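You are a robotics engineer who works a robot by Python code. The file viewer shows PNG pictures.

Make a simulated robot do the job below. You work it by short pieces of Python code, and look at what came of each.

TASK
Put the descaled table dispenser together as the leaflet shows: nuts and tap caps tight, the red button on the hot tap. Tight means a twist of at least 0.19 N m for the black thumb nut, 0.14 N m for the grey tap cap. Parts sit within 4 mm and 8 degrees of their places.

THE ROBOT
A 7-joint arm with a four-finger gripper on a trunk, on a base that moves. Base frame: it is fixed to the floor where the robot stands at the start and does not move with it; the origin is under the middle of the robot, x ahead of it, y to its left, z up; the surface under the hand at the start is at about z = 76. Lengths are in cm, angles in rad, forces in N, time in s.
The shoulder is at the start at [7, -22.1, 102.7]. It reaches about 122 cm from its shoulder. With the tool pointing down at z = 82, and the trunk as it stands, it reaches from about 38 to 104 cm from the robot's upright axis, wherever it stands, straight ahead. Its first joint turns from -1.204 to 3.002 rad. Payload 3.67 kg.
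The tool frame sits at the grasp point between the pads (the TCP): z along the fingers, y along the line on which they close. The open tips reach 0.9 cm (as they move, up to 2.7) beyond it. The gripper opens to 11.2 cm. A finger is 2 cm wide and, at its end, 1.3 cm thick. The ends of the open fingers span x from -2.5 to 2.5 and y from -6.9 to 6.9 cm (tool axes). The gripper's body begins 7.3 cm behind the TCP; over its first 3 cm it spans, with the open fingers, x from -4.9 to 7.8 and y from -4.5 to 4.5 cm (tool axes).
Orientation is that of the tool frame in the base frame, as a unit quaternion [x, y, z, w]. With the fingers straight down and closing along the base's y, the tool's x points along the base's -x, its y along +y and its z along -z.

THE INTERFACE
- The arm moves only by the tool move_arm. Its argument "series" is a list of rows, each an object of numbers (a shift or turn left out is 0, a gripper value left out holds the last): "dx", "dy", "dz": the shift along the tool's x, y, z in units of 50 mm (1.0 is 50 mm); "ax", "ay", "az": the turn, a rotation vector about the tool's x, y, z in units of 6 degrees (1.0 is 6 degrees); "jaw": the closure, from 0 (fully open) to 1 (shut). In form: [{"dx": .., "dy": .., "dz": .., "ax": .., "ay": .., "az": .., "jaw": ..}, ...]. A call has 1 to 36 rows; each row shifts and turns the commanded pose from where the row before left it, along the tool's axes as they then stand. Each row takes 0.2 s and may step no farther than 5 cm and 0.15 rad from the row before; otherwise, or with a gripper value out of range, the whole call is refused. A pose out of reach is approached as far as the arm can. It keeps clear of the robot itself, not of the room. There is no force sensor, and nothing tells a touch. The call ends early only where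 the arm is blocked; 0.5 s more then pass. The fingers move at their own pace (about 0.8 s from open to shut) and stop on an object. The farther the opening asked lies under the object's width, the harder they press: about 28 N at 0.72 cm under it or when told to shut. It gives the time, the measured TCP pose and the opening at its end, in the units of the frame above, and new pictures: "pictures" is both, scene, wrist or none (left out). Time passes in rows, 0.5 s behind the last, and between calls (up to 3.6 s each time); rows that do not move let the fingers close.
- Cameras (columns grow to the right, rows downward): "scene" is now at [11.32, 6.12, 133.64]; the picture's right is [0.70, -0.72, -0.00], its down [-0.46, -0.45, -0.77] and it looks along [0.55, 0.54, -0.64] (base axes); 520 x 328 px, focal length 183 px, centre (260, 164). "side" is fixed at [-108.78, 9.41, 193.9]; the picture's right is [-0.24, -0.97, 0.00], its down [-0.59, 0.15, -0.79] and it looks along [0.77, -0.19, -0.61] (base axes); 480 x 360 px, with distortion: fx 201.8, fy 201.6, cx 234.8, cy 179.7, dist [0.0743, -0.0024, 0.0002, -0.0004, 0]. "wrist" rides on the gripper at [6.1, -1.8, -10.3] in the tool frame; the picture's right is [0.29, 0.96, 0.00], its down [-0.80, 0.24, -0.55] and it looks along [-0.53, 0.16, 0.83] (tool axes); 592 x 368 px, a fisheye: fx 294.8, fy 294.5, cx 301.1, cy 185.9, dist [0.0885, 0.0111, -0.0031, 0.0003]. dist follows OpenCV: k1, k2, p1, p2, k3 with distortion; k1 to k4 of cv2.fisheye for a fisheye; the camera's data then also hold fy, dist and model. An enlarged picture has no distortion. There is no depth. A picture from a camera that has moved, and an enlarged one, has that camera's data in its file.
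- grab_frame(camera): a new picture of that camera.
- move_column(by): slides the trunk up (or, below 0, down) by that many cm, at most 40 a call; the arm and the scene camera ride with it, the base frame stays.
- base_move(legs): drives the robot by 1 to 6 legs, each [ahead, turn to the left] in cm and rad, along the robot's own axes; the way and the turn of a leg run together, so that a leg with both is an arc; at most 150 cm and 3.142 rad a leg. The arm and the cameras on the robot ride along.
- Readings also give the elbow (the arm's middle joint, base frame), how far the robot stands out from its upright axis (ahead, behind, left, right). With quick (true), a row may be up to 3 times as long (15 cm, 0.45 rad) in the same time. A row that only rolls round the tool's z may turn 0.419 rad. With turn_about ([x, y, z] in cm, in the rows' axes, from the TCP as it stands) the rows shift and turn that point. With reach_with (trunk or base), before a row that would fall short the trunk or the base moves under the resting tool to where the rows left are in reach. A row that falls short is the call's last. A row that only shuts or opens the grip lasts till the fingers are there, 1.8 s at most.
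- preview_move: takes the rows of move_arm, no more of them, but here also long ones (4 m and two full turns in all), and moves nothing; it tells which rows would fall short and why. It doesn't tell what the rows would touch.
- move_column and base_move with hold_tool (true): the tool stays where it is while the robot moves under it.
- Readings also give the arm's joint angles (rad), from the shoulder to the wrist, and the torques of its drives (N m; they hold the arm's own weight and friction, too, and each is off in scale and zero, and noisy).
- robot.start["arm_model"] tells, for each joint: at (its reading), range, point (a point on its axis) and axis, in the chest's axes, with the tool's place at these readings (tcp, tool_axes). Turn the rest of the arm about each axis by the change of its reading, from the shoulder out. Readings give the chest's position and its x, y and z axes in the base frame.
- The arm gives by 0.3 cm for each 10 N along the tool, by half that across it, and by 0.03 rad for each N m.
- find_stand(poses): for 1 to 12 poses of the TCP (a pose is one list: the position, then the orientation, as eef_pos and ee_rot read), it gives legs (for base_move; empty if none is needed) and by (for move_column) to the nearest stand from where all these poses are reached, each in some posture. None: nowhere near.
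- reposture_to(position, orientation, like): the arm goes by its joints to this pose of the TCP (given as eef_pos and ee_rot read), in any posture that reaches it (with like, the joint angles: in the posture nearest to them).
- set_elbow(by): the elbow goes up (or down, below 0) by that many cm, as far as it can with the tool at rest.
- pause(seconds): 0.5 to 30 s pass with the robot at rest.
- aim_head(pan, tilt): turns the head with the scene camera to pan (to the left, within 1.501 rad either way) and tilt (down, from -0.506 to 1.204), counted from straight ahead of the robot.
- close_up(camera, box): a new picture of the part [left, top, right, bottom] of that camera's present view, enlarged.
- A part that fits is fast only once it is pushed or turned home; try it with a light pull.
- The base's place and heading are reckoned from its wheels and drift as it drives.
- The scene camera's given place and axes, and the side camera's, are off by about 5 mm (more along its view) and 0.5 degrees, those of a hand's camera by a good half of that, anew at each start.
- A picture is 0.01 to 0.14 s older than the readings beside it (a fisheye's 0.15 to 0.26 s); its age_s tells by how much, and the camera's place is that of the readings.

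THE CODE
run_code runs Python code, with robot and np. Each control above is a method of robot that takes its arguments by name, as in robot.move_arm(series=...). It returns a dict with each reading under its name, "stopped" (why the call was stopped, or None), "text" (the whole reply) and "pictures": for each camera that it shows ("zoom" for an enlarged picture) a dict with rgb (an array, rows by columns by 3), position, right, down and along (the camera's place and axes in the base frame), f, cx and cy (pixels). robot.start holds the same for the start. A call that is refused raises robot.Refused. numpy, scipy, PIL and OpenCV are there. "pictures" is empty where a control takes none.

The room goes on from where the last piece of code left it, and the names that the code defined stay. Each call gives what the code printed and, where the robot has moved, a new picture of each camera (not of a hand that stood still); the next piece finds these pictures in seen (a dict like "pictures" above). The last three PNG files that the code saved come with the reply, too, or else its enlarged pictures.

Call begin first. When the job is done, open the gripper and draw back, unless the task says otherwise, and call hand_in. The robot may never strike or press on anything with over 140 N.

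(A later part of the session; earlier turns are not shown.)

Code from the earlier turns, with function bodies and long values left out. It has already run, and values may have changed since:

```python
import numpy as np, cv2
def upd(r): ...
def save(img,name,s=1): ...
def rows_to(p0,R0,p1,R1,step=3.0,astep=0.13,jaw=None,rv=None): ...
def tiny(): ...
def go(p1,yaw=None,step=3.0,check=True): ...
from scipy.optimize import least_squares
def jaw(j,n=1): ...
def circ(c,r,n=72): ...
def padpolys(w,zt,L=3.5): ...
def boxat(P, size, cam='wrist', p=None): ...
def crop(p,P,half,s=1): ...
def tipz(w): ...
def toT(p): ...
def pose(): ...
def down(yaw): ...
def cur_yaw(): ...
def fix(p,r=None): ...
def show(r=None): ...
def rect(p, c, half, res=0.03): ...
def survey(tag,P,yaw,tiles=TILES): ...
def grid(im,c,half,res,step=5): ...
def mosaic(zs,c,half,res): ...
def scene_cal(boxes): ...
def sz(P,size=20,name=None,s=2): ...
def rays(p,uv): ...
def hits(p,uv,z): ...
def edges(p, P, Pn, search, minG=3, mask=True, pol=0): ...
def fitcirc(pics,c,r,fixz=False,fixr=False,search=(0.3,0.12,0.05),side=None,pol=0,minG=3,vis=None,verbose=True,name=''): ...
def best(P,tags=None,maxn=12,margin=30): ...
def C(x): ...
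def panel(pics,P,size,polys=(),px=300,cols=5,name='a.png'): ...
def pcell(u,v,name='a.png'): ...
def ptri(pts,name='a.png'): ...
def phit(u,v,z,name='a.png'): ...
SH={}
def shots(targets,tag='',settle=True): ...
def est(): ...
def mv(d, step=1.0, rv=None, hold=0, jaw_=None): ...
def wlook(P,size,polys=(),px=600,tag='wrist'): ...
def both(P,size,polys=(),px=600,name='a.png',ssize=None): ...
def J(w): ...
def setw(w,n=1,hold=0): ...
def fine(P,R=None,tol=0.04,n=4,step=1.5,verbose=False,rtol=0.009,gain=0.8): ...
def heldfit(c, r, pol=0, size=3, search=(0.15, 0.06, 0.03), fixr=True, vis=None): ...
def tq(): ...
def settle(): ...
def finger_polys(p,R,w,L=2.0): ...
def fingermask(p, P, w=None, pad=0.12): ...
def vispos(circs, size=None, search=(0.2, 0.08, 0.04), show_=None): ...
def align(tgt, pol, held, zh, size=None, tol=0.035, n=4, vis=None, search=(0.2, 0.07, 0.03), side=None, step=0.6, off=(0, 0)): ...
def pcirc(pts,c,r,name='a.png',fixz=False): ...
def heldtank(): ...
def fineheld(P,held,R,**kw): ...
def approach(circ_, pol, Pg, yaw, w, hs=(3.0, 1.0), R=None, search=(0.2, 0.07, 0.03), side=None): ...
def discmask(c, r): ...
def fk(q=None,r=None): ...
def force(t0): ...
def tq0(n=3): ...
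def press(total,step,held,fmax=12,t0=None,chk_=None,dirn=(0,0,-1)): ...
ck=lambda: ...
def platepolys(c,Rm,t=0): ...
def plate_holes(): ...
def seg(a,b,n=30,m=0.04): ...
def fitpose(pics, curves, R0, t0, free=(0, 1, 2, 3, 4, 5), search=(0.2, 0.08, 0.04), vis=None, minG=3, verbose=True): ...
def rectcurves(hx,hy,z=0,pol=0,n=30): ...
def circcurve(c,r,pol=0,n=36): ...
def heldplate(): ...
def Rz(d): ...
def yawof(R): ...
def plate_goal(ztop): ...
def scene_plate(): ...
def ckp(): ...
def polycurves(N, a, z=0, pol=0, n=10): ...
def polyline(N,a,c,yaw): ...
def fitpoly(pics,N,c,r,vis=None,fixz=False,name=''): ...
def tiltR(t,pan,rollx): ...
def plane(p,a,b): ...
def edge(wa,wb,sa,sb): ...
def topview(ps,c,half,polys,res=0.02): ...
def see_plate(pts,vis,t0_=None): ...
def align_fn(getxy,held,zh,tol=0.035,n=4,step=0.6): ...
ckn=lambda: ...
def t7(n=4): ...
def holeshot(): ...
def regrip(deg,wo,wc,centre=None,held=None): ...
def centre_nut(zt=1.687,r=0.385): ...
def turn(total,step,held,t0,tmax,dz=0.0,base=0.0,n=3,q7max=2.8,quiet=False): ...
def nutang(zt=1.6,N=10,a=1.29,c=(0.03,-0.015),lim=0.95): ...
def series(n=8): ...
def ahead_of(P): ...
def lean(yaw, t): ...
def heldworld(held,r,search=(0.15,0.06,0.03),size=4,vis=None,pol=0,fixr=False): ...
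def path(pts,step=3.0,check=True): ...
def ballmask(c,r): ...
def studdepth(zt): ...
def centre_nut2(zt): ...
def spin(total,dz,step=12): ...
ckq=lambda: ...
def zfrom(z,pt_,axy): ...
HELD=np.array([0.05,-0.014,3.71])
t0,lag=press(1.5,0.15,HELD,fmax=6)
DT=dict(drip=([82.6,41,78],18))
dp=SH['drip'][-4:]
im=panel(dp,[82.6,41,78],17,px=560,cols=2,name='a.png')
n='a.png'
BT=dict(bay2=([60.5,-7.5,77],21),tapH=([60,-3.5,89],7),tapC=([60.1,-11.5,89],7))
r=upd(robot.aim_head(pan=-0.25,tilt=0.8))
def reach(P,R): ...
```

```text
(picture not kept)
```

```python
import inspect
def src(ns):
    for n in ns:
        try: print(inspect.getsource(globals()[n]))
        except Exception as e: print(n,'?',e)
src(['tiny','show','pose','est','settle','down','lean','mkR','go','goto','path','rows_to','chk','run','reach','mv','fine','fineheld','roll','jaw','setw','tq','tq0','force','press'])
```

```text
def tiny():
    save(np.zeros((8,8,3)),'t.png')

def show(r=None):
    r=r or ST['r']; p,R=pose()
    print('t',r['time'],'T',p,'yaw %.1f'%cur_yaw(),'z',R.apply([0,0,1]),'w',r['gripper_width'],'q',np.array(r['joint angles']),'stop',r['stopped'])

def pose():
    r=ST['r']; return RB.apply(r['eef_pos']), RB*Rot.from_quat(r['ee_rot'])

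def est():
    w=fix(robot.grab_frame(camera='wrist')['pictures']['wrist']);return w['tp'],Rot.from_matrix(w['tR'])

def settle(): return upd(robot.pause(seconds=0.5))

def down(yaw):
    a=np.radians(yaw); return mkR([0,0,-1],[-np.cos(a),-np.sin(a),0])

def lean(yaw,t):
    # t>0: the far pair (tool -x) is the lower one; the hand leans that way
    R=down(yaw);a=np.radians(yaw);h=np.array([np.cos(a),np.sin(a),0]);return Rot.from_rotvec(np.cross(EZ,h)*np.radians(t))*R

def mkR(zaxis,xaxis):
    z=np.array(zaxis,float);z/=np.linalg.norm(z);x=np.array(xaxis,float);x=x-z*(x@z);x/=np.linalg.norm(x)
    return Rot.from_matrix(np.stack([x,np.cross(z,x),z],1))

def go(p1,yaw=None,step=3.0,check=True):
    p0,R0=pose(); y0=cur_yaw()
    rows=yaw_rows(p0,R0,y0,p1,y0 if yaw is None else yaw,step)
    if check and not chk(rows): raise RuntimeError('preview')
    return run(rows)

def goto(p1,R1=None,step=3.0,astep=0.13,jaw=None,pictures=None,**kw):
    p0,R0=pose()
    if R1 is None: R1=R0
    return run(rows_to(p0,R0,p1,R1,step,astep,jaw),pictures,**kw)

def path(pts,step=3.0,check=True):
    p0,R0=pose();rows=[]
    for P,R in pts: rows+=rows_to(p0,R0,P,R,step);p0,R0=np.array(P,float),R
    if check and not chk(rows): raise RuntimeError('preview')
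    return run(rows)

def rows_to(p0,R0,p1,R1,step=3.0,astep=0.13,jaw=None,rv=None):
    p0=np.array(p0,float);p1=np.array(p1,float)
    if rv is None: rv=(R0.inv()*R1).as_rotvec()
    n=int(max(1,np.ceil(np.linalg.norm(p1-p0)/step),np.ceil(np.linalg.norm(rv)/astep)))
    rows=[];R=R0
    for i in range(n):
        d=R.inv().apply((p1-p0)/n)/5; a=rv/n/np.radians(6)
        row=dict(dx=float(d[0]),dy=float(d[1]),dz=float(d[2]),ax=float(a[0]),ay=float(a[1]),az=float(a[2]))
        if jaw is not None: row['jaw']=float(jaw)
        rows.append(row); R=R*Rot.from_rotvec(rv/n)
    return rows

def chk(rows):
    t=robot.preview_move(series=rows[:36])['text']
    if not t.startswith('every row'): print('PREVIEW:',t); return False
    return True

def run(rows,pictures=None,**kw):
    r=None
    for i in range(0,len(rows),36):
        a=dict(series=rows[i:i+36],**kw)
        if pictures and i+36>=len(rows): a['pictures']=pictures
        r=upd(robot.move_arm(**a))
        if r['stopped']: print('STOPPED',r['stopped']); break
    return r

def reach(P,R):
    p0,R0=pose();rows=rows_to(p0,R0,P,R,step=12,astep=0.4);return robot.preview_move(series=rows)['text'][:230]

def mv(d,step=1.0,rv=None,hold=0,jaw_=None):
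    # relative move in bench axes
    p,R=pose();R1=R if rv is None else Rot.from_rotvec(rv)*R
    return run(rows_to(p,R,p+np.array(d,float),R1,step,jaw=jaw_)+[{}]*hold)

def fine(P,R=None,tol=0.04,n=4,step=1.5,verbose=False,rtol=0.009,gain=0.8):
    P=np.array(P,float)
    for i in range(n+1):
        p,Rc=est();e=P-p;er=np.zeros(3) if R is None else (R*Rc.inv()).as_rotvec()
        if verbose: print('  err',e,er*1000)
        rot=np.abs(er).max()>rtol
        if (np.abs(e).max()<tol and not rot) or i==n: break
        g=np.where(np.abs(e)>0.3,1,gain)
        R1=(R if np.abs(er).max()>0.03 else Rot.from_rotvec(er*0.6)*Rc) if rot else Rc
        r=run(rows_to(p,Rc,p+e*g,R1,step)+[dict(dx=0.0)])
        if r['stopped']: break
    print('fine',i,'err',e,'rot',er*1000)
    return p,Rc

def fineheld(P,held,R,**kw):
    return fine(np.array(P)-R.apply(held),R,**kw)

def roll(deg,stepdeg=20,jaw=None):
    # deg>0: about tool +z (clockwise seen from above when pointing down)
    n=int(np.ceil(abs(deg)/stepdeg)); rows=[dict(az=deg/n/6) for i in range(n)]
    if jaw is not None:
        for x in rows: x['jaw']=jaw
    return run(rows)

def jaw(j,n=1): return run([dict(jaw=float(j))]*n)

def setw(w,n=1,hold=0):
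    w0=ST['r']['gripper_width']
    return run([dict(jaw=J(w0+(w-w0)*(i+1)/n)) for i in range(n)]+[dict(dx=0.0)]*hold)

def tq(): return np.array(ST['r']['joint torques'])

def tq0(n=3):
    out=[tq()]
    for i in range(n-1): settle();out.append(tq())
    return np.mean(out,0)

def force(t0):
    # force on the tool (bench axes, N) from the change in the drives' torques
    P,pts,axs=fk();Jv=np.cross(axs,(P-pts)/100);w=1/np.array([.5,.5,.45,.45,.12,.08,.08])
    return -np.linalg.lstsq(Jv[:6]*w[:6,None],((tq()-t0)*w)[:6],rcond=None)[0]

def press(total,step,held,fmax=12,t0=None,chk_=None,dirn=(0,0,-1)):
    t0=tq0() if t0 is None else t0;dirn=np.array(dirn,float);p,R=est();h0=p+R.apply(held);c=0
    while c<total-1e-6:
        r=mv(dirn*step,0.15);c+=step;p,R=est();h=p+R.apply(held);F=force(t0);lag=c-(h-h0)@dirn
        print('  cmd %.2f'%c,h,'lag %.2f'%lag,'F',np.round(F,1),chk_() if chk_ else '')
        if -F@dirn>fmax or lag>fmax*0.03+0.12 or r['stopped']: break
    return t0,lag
at 1306 s; pictures: none, as the robot has not moved
```

```python
tiny()
r=upd(robot.move_column(by=9,hold_tool=True));show();print(r['text'][:1200])
s=robot.grab_frame(camera='scene')['pictures']['scene'];save(s['rgb'],'a.png',2.5)
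w=robot.grab_frame(camera='wrist')['pictures']['wrist'];save(w['rgb'],'b.png',2)
save(robot.grab_frame(camera='side')['pictures']['side']['rgb'],'c.png',2)
```

```text
t 1308.3 T [60.818 21.502 99.88 ] yaw -0.2 z [-0.003 -0.005 -1.   ] w 11.19 q [ 2.145  0.482  0.794  2.042 -1.264 -0.953  1.632] stop None
time: 1308.3
eef_pos: [47.2, 43.97, 99.88]
ee_rot: [-0.202, 0.979, -0.003, -0.001]
gripper_width: 11.19
joint angles: [2.145, 0.482, 0.794, 2.042, -1.264, -0.953, 1.632]
joint torques: [52.72, -4.51, 17.44, -4.55, 0.13, -0.34, 0.0]
elbow: [61.84, 6.86, 149.26]
trunk travel left (down, up): [-70.5, 13.5]
robot x, y, heading: [-2.98, 5.0, 0.78]
stands out: [69.4, 28.0, 30.0, 53.3]
chest position: [-3.12, 4.5, 125.51]
chest axes: [[0.7116, 0.7026, -0.0003], [-0.7026, 0.7116, 0.0003], [0.0004, 0.0, 1.0]]
head pan, tilt: [-0.248, 0.798]
at 1308 s; pictures: scene, wrist, side, a.png, b.png, c.png
```

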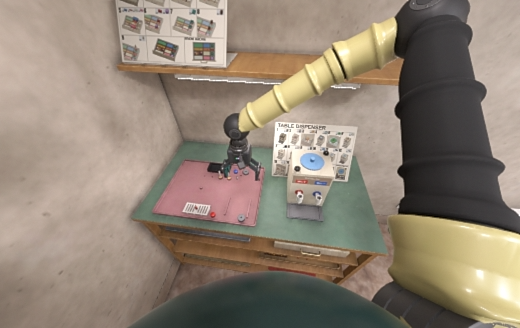

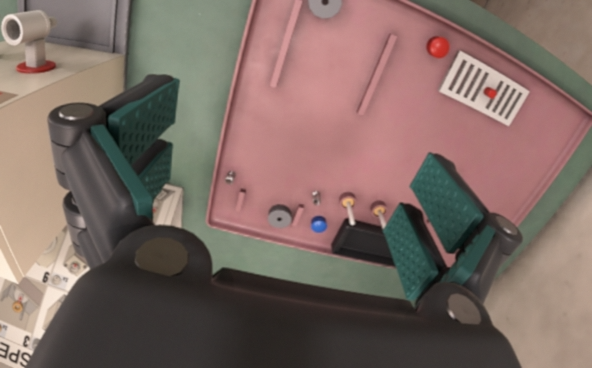

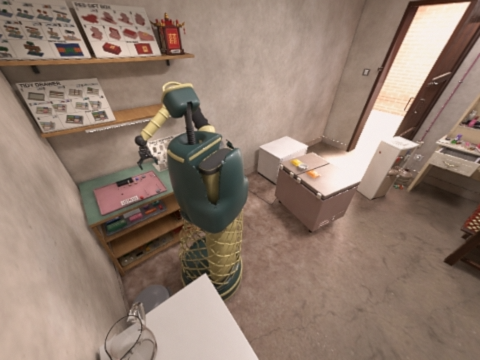

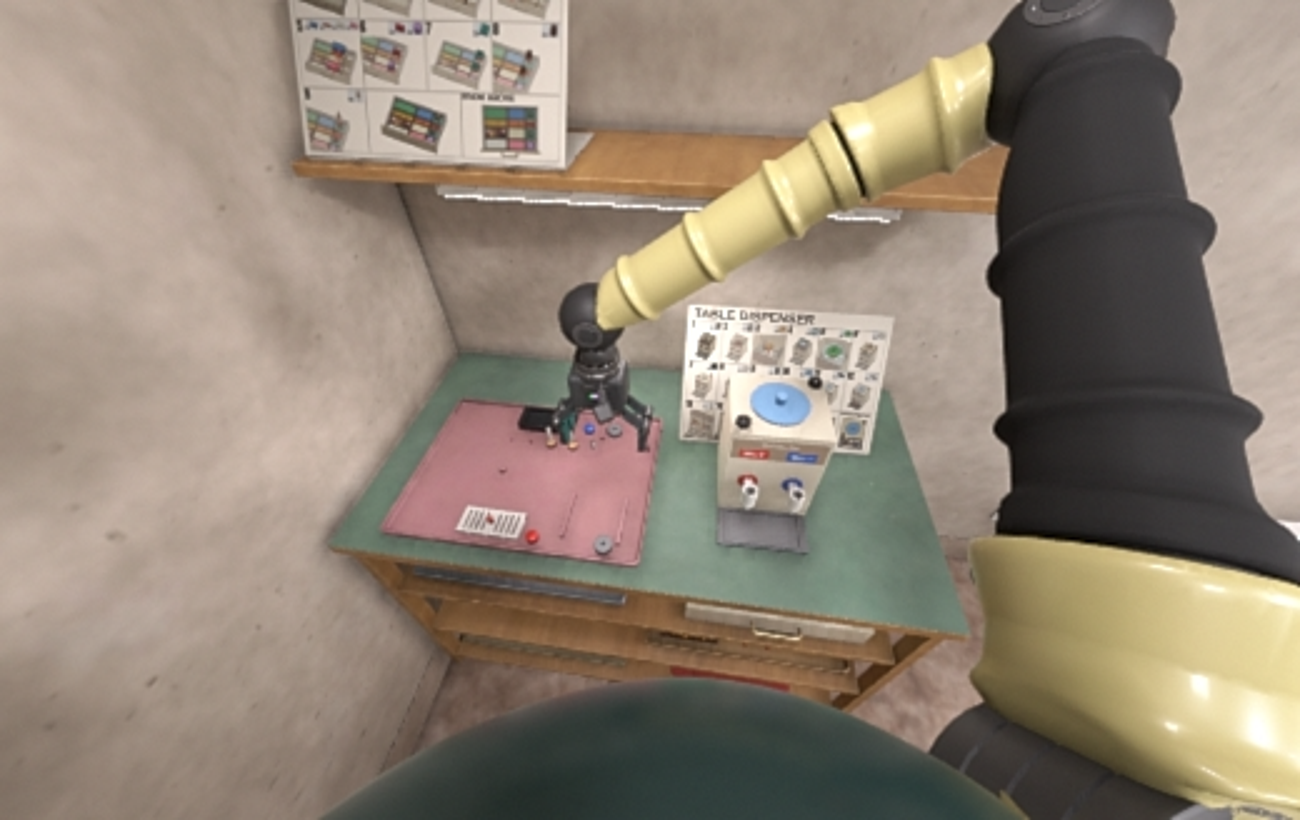

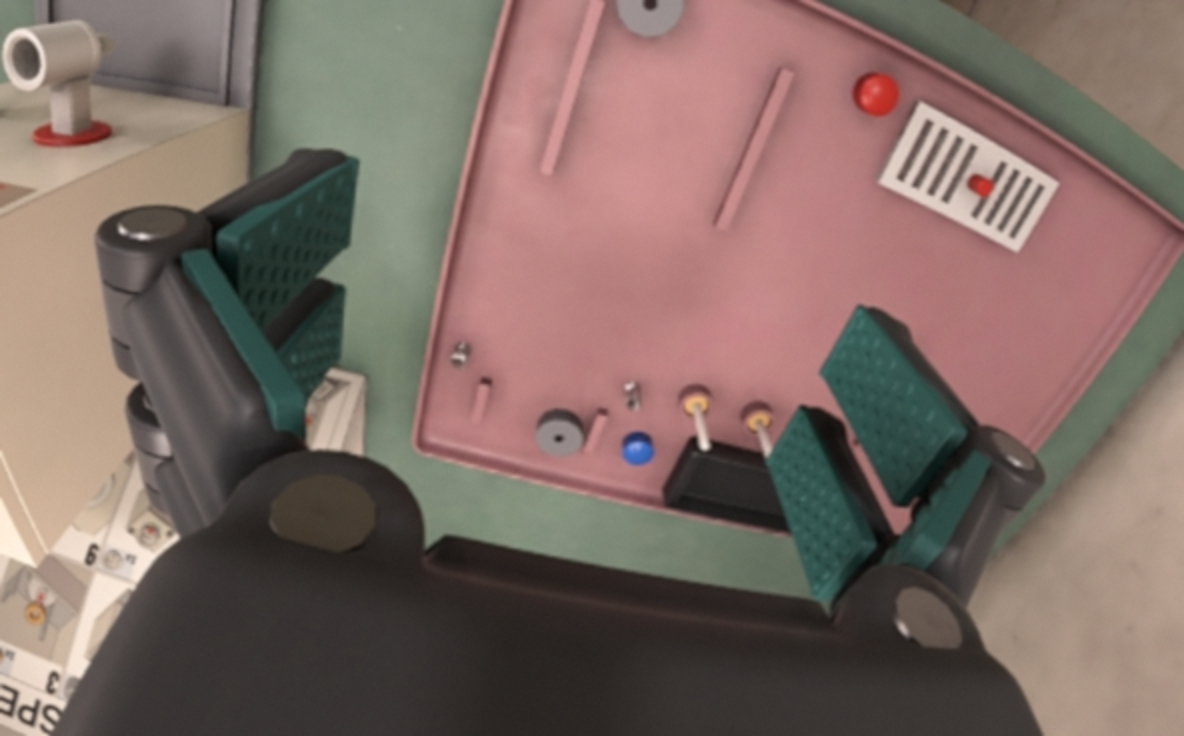

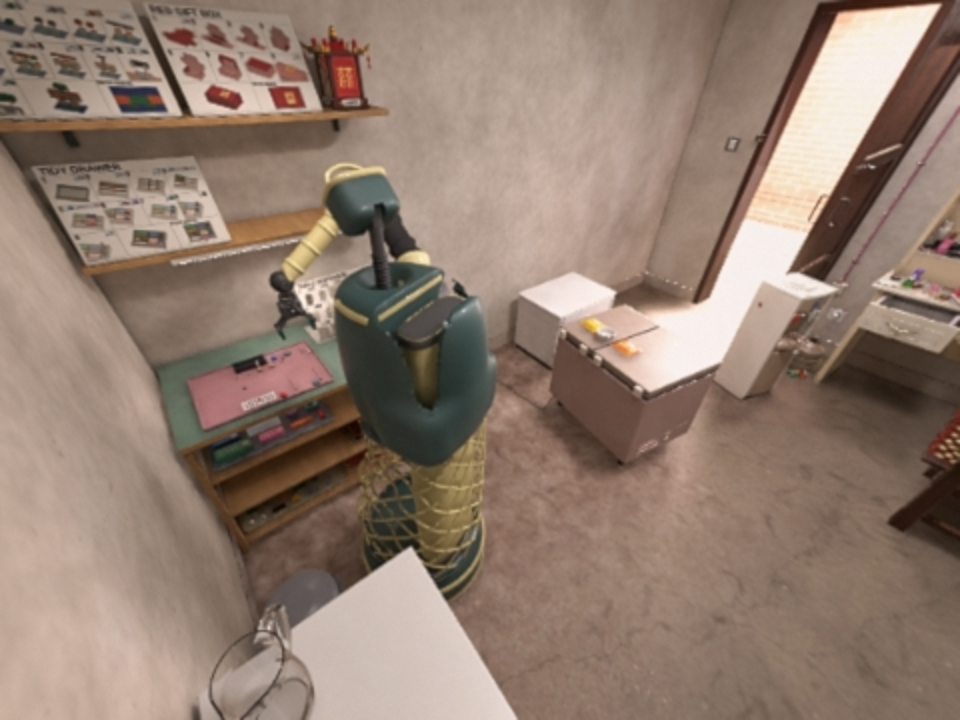

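```python
tiny()
SP,SR,z=scene_cal([[268,118,362,185],[270,120,320,152],[312,122,362,154],[150,155,270,230]])
print(SP)
q=sz([60.3,-7.5,80],22,'a.png',2)
q2=sz([82,40,77],22,'b.png',2)
for P,R in [((59,-7.5,82.5),lean(0,-40)),((59,-1.5,80),lean(0,-35)),((82.7,34.5,80.5),lean(0,-35)),((82.7,47,80.5),lean(0,-35)),((55,44,80),lean(0,-40)),((58.6,-3.6,95),down(0)),((58.6,-11.5,97),down(0)),((52,-7.5,90),lean(0,-40))]:
    print(P,reach(P,R))
```

```text
521 470 0.2536845424669236 [ 0.015  0.    -0.003 -0.102  0.021 -0.536] tray inl 5
[ 11.783   8.222 155.114]
(59, -7.5, 82.5) every row is in reach
(59, -1.5, 80) every row is in reach
(82.7, 34.5, 80.5) every row is in reach
(82.7, 47, 80.5) every row is in reach
(55, 44, 80) every row is in reach
(58.6, -3.6, 95) every row is in reach
(58.6, -11.5, 97) every row is in reach
(52, -7.5, 90) would fall short: row 2, 3 (row 2: joint 4 at its end (1 is at the shoulder); short by 1.2 cm and 0.035 rad; the last pose is in reach with the trunk moved by -50.0 cm; with reach_with the robot looks for a place from which the ro
at 1308 s; pictures: scene, wrist, side, t.png, a.png, b.png
```

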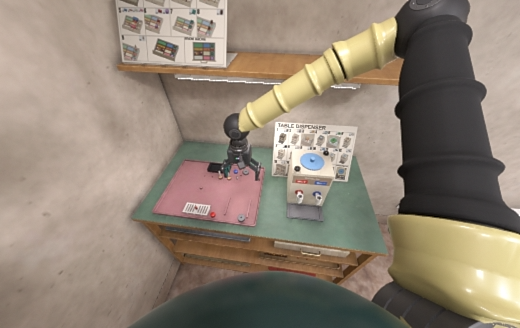

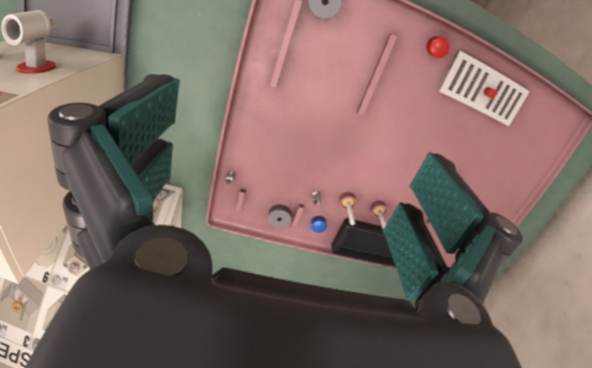

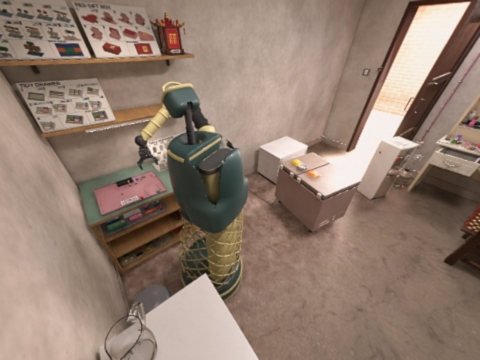

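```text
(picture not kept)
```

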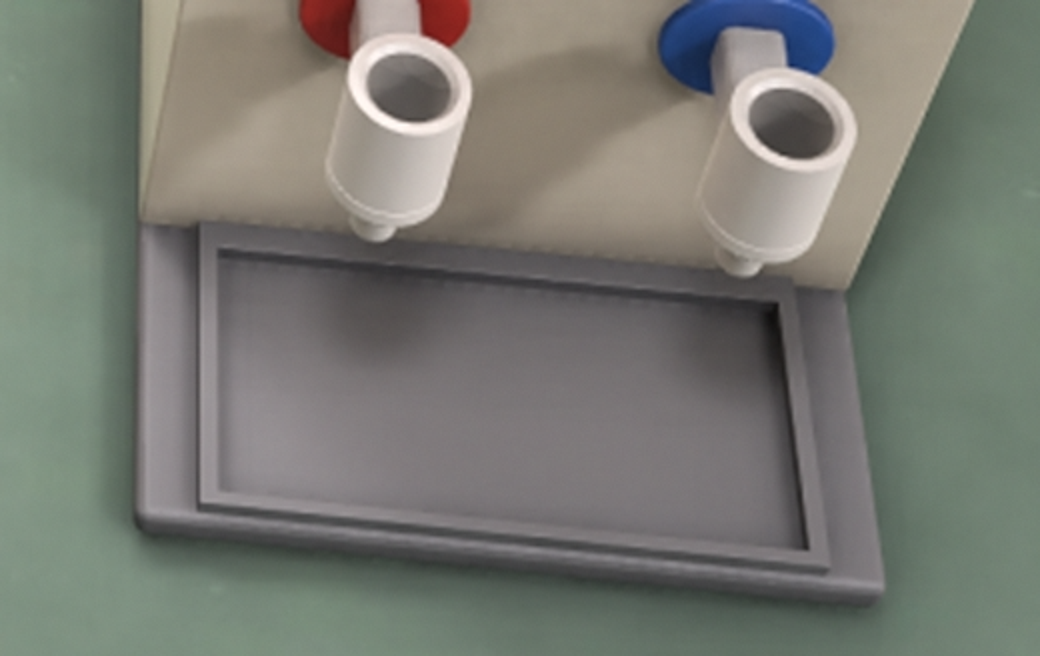

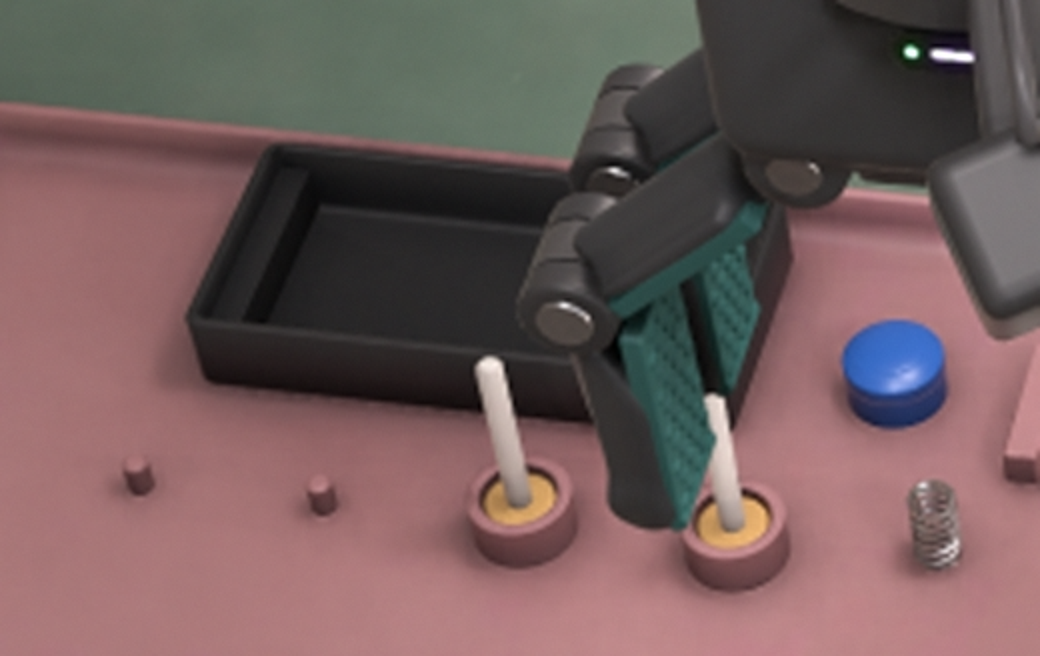

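```python
tiny()
for k in ['bay2','tapH2','tapC2']: SH[k]=[]
tg={'bay2':((60.3,-7.5,77),17),'tapH2':((60.05,-3.65,88.5),6),'tapC2':((60.25,-11.55,88.5),6)}
go((54,12,102),0)
for i,(P,yw) in enumerate([((56,2,104),0),((60,-7.5,106),0),((56,-16,104),0),((52,-11,95),0),((52,-3,95),0),((52,-7.5,86),0)]):
    go(P,yw);o=shots(tg,'v%d'%i);print(i,list(o));show()
panel(SH['bay2'],(60.3,-7.5,77),17,px=500,cols=3,name='a.png')
panel(SH['tapH2']+SH['tapC2'][:0],(60.05,-3.65,88.5),6,px=400,cols=3,name='b.png')
panel(SH['tapC2'],(60.25,-11.55,88.5),6,px=400,cols=3,name='c.png');
```

```text
0 ['bay2', 'tapH2']
t 1311.3 T [ 56.257   1.884 103.94 ] yaw 0.3 z [-0.    -0.002 -1.   ] w 11.19 q [ 2.421  0.869  0.581  2.356 -1.367 -1.037  1.531] stop None
1 ['bay2', 'tapH2', 'tapC2']
t 1313.1 T [ 59.837  -7.338 105.81 ] yaw -0.2 z [ 0.007  0.003 -1.   ] w 11.19 q [ 2.588  1.115  0.447  2.325 -1.389 -1.196  1.316] stop None
2 ['bay2', 'tapH2', 'tapC2']
t 1315.3 T [ 55.927 -16.205 104.2  ] yaw -0.1 z [-0.002  0.    -1.   ] w 11.19 q [ 2.721  1.564  0.422  2.414 -1.566 -1.567  1.218] stop None
3 ['bay2', 'tapH2', 'tapC2']
t 1317.8 T [ 51.995 -10.777  95.05 ] yaw -0.1 z [-0.002  0.    -1.   ] w 11.19 q [ 2.405  1.299  0.396  2.48  -1.731 -1.196  1.461] stop None
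4 ['bay2', 'tapH2']
t 1319.4 T [51.897 -3.003 94.96 ] yaw 0.3 z [ 0.  0. -1.] w 11.19 q [ 2.246  1.023  0.539  2.456 -1.686 -1.045  1.651] stop None
5 ['bay2']
t 1321.1 T [52.029 -7.64  86.07 ] yaw -0.2 z [-0.002  0.002 -1.   ] w 11.19 q [ 2.119  1.084  0.428  2.407 -1.906 -0.96   1.655] stop None
at 1321 s; pictures: scene, wrist, side, a.png, b.png, c.png
```

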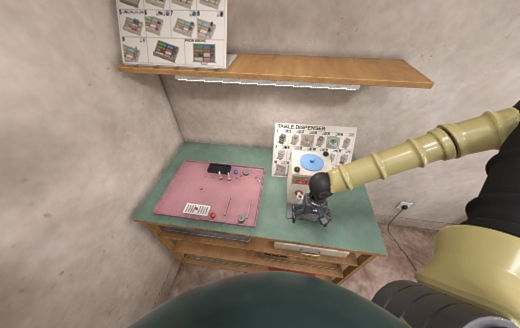

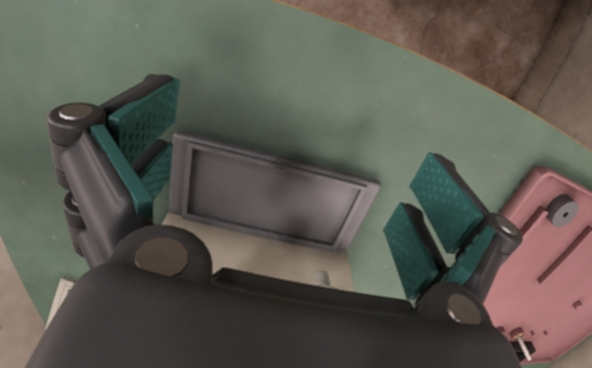

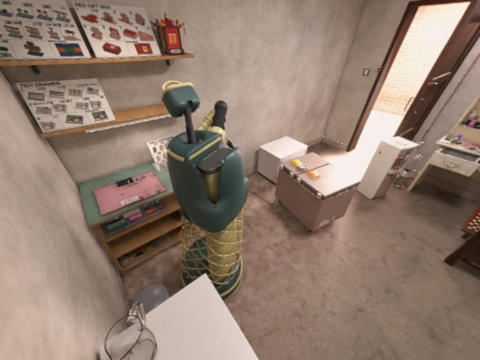

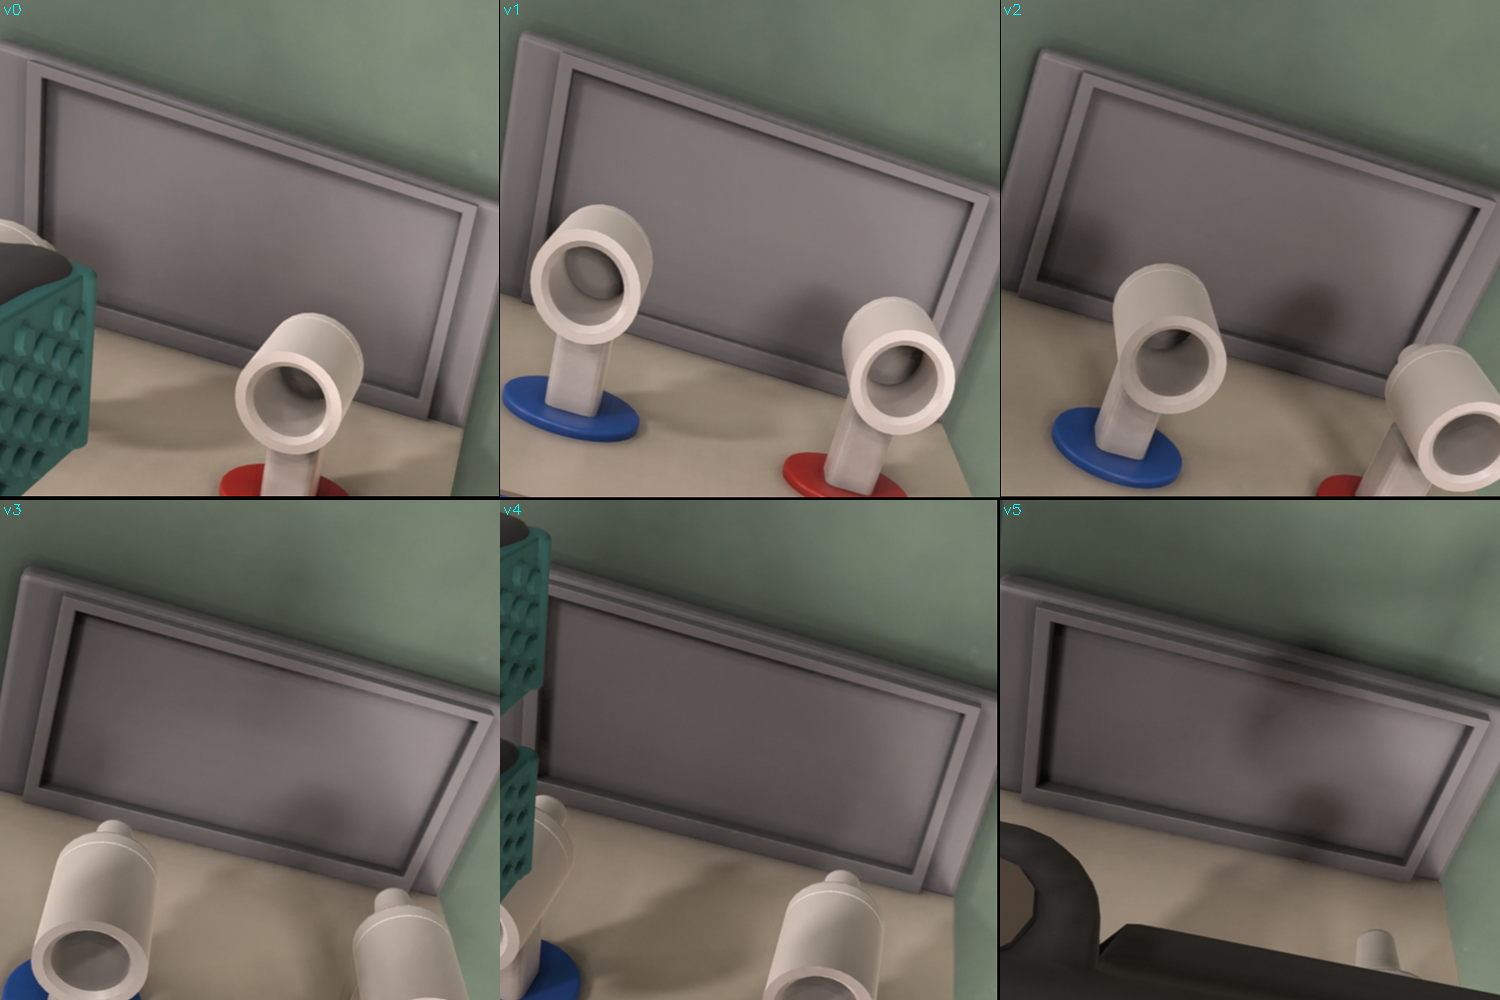

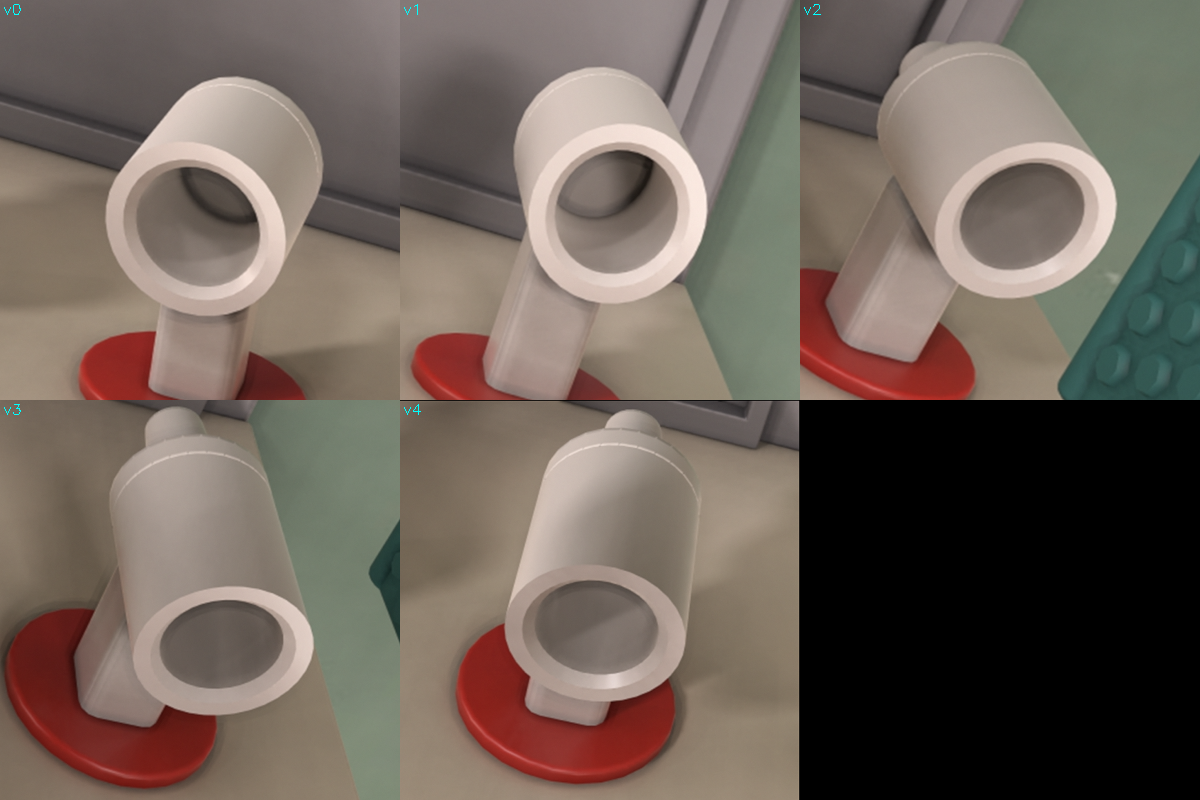

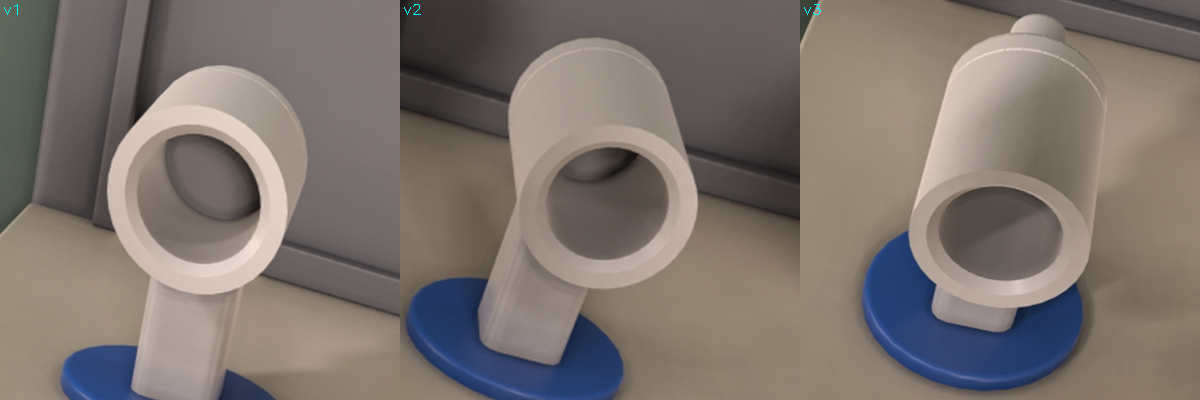

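```python
tiny()
# inner top corners of the lip, picked in a.png
FRi=ptri([(45,79),(573,68),(1094,86),(76,610),(1052,622)])
FLi=ptri([(463,213),(973,202),(1480,209),(478,721),(965,714),(1474,722)])
BRi=ptri([(1037,279),(41,787),(1037,787)])
BLi=ptri([(418,397),(404,874),(911,872),(1403,863)])
FRo=ptri([(28,60),(561,52),(1084,71),(63,595),(1037,609)])
FLo=ptri([(477,207),(988,196),(1494,203),(493,715),(980,707),(1490,717)])
BRo=ptri([(1021,292),(24,800),(1021,800)]); BLo=ptri([(426,418),(410,893),(919,891),(1408,881)])
for k,c in(('tapH2',(60.05,-3.65,89.2)),('tapC2',(60.25,-11.55,89.2))):
    print(k)
    o=fitcirc(SH[k],c,1.33,side='far',pol=-1,search=(0.25,0.1,0.04))
    i=fitcirc(SH[k],o[:3]-[0,0,0.15],0.93,pol=1,search=(0.12,0.06,0.03))
    globals()[k+'o']=o;globals()[k+'i']=i
panel(SH['tapH2']+SH['tapC2'][:0],tapH2o[:3],4,[C(tapH2o),C(tapH2i)],px=400,cols=3,name='b.png');
```

```text
tri [ 56.879 -14.171  77.649] [0.169 0.076 0.214 0.068 0.088]
tri [56.728 -0.923 77.553] [0.16  0.06  0.085 0.132 0.11  0.024]
tri [ 63.159 -14.075  77.901] [0.166 0.131 0.035]
tri [63.201 -0.896 77.588] [0.118 0.141 0.186 0.057]
tri [ 56.529 -14.617  77.731] [0.124 0.031 0.201 0.041 0.093]
tri [56.417 -0.519 77.484] [0.163 0.05  0.095 0.13  0.135 0.022]
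tri [ 63.67  -14.494  78.138] [0.159 0.118 0.042]
tri [63.815 -0.44  77.771] [0.111 0.147 0.188 0.104]
tapH2
 c [59.888 -3.639 89.466] r 1.295 n 4 112 inl 0.86
 c [59.886 -3.641 89.318] r 0.892 n 5 230 inl 0.99
tapC2
 c [ 59.993 -11.467  89.681] r 1.294 n 2 94 inl 1.00
 c [ 60.002 -11.466  89.535] r 0.886 n 3 193 inl 1.00
at 1321 s; pictures: t.png, b.png
```

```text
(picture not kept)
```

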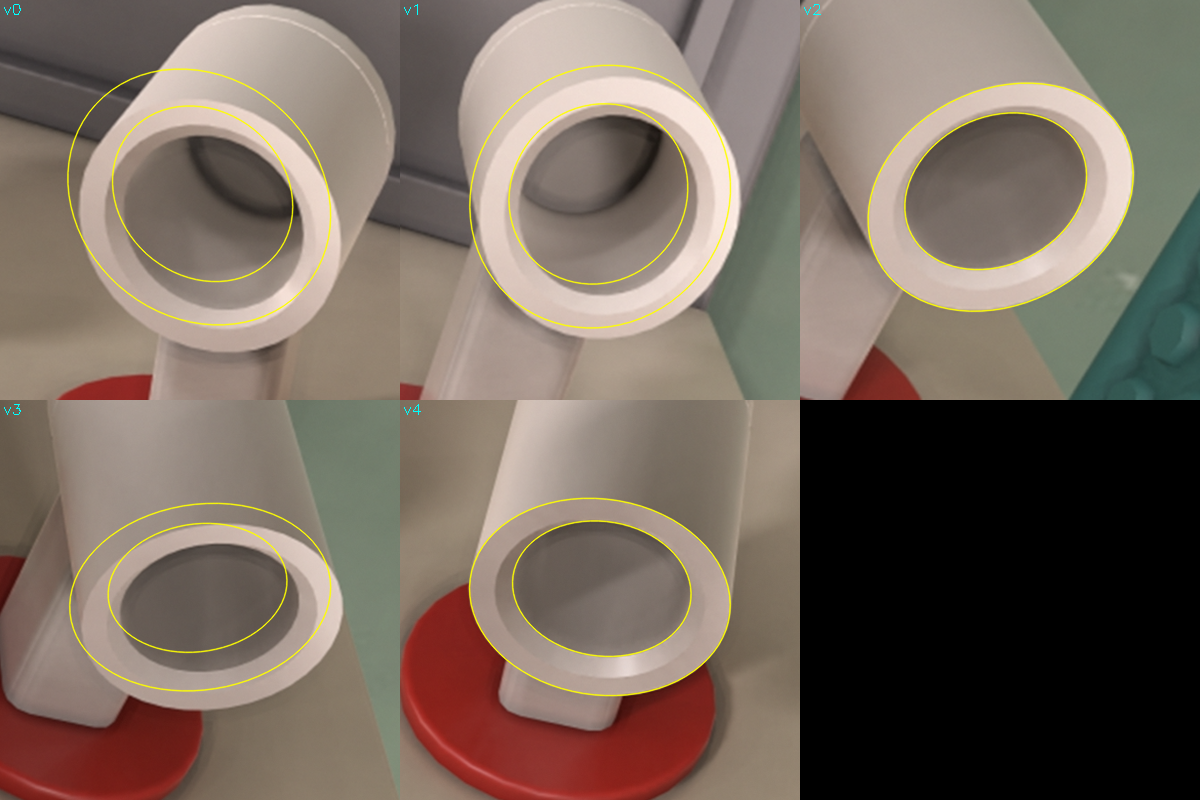

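```python
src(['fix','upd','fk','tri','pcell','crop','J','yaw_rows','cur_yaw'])
L=[]
for i in range(8):
    r=settle();p,R=est();L.append(np.r_[pose()[0],p,r['chest position'],r['robot x, y, heading'],fk()[0]])
np.set_printoptions(linewidth=200);print(np.array(L))
```

```text
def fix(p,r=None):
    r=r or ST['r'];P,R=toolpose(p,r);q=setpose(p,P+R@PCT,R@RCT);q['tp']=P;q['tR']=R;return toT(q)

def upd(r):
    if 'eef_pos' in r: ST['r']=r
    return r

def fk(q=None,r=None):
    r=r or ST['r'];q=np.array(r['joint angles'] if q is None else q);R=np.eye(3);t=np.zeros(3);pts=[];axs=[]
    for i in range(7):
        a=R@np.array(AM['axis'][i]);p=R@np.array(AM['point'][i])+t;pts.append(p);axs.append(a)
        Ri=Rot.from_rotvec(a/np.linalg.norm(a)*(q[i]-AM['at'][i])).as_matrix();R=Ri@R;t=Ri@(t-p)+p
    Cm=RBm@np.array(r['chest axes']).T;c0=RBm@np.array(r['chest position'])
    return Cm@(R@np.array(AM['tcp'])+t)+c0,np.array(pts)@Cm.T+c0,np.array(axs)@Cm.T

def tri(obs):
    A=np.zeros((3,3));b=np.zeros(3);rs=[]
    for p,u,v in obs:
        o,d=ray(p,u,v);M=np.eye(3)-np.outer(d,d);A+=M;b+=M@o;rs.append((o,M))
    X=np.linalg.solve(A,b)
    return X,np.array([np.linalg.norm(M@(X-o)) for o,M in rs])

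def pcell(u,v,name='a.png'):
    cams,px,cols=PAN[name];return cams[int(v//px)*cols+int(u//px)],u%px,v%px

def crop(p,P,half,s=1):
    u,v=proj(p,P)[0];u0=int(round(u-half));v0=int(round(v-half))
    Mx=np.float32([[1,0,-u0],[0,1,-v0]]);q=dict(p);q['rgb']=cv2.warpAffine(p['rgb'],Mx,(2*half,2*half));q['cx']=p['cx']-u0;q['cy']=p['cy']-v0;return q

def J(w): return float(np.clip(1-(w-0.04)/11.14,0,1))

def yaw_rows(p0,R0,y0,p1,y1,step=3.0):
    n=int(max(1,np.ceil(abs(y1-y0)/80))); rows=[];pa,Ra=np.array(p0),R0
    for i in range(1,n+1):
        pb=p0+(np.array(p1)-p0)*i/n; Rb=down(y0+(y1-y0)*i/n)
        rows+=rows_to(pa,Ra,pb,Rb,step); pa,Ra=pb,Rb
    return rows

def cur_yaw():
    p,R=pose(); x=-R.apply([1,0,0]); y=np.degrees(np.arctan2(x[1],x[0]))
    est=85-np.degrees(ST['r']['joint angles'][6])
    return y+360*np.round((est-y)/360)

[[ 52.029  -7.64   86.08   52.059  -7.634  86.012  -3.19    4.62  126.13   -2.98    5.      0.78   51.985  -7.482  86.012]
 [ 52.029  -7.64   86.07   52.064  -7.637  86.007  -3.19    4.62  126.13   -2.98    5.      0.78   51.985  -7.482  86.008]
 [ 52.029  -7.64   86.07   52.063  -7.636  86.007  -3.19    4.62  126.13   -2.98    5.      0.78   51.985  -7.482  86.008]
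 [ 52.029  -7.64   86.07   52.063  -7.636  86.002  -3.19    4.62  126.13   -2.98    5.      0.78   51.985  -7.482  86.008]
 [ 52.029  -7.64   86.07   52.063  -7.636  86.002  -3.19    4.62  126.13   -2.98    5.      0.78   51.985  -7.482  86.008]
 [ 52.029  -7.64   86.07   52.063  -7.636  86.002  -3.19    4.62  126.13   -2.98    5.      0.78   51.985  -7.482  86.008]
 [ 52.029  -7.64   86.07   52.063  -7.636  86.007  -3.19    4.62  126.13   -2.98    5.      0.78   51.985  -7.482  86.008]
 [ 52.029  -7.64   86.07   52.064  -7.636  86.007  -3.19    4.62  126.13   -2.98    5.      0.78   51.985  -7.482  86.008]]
at 1325 s; pictures: scene, wrist, side
```

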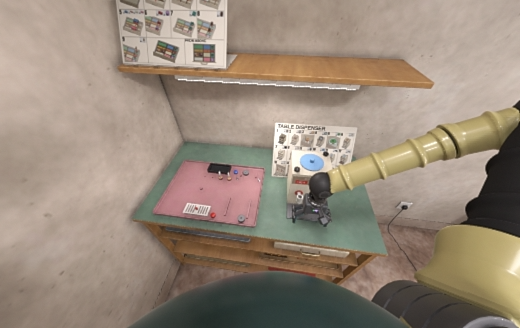

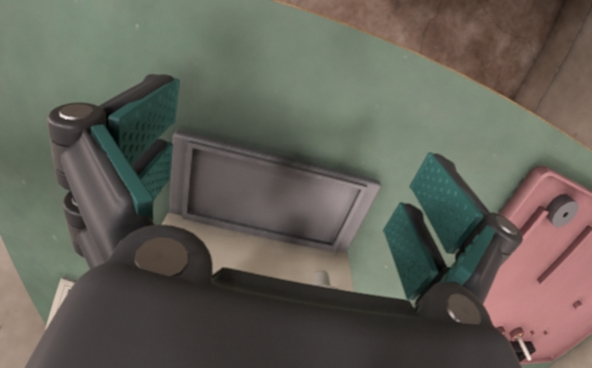

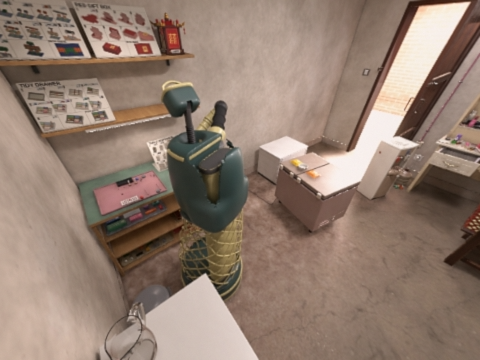

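```python
tiny()
def fitrect(p,c,hx,hy,yaw,pol=0,search=(0.25,0.1,0.04),vis=None,free=(0,1,2,3,4),sides=(0,1,2,3),minG=2.5,trim=0.08):
    # level rectangle at height c[2]; x=(cx,cy,yaw,hx,hy); sides 0 left,1 back,2 right,3 front
    x=np.array([c[0],c[1],yaw,hx,hy],float);free=list(free);pols=[pol]*4 if np.isscalar(pol) else pol
    def sidesof(x):
        a=np.radians(x[2]);u=np.array([np.cos(a),np.sin(a),0]);v=np.array([-np.sin(a),np.cos(a),0]);c0=np.r_[x[:2],c[2]]
        return [(c0+v*x[4],v,u,x[3]),(c0+u*x[3],u,v,x[4]),(c0-v*x[4],-v,u,x[3]),(c0-u*x[3],-u,v,x[4])]
    for S in search:
        E=[]
        for k in sides:
            o,n,t,h=sidesof(x)[k];P=o+np.linspace(-h*(1-trim),h*(1-trim),40)[:,None]*t;uv,ok=edges(p,P,P+n*0.1,S,minG,pol=pols[k])
            if vis: ok&=vis(p,P)
            if ok.sum()>2: E.append((k,hits(p,uv[ok],c[2])))
        def f(y):
            xx=x.copy();xx[free]=y;s=sidesof(xx);return np.concatenate([(H-s[k][0])@s[k][1] for k,H in E]+[1e-3*(xx-x)])
        s=least_squares(f,x[free],loss='cauchy',f_scale=max(S/4,0.015));x[free]=s.x
    return x,[(k,len(H)) for k,H in E],(np.abs(s.fun)<0.03).mean()
def rectpoly(x,z):
    a=np.radians(x[2]);u=np.array([np.cos(a),np.sin(a),0]);v=np.array([-np.sin(a),np.cos(a),0]);c0=np.r_[x[:2],z]
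    q=[c0-u*x[3]+v*x[4],c0+u*x[3]+v*x[4],c0+u*x[3]-v*x[4],c0-u*x[3]-v*x[4]]
    return np.vstack([seg(q[i],q[(i+1)%4],8) for i in range(4)])
ims=[]
for p in SH['bay2']:
    x,n,inl=fitrect(p,(60.0,-7.53,77.6),3.2,6.62,0.6,pol=1,search=(0.35,0.12,0.04));print(p['tag'],x,n,inl)
    ims.append(panel([p],(60,-7.5,77.6),16,[rectpoly(x,77.6)],px=500,name=None))
save(np.vstack([np.hstack(ims[:3]),np.hstack(ims[3:])]),'a.png')
go((48,-7.5,92),0);go((56,16,100),0);SH['drip2']=[];SH['grille2']=[]
for i,P in enumerate([(78,36,92),(86,42,90),(80,47,90)]):
    if i==0: go((70,30,96),0)
    go(P,0);o=shots({'drip2':((82.7,40.7,78),16)},'d%d'%i);print(list(o));show()
panel(SH['drip2'],(82.7,40.7,78),16,px=560,name='b.png');
```

```text
v0 [60.187 -7.504  0.542  3.254  6.662] [(0, 40), (1, 23), (2, 29), (3, 40)] 1.0
v1 [60.009 -7.515  0.684  3.259  6.667] [(0, 28), (1, 28), (2, 32), (3, 40)] 0.9548872180451128
v2 [59.923 -7.591  0.57   3.255  6.657] [(0, 37), (1, 30), (2, 40), (3, 40)] 0.9868421052631579
v3 [60.128 -7.416  0.649  3.26   6.672] [(0, 40), (1, 40), (2, 40), (3, 40)] 1.0
v4 [59.957 -7.558  0.602  3.248  6.593] [(0, 40), (1, 39), (3, 39)] 1.0
v5 [60.182 -7.52   0.609  3.268  6.695] [(0, 40), (1, 40), (2, 40), (3, 40)] 1.0
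PREVIEW: would fall short: row 3 (row 3: joint 4 at its end (1 is at the shoulder); short by 1.4 cm and 0.0 rad; the last pose is in reach with the trunk moved by 5.0 cm; with reach_with the robot looks for a place from which the rows are in reach)
Traceback (most recent call last):
  File "code130", line 27, in <module>
    go((48,-7.5,92),0);go((56,16,100),0);SH['drip2']=[];SH['grille2']=[]
    ~~^^^^^^^^^^^^^^^^
  File "code16", line 25, in go
    if check and not chk(rows): raise RuntimeError('preview')
                                ^^^^^^^^^^^^^^^^^^^^^^^^^^^^^
RuntimeError: preview
at 1325 s; pictures: scene, wrist, side, t.png, a.png
```

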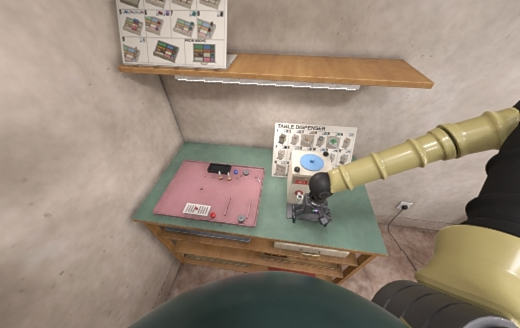

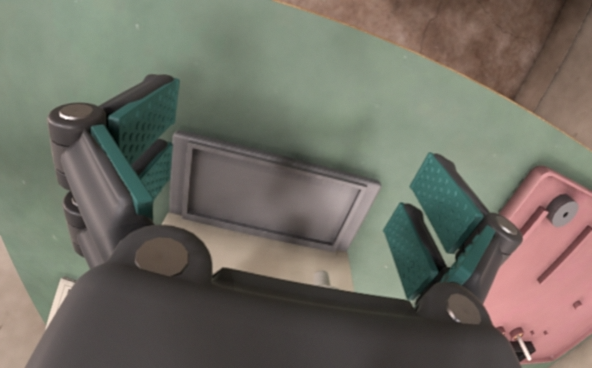

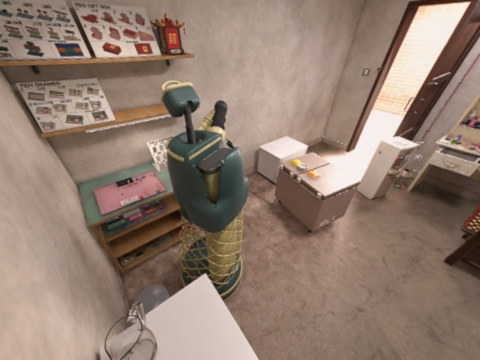

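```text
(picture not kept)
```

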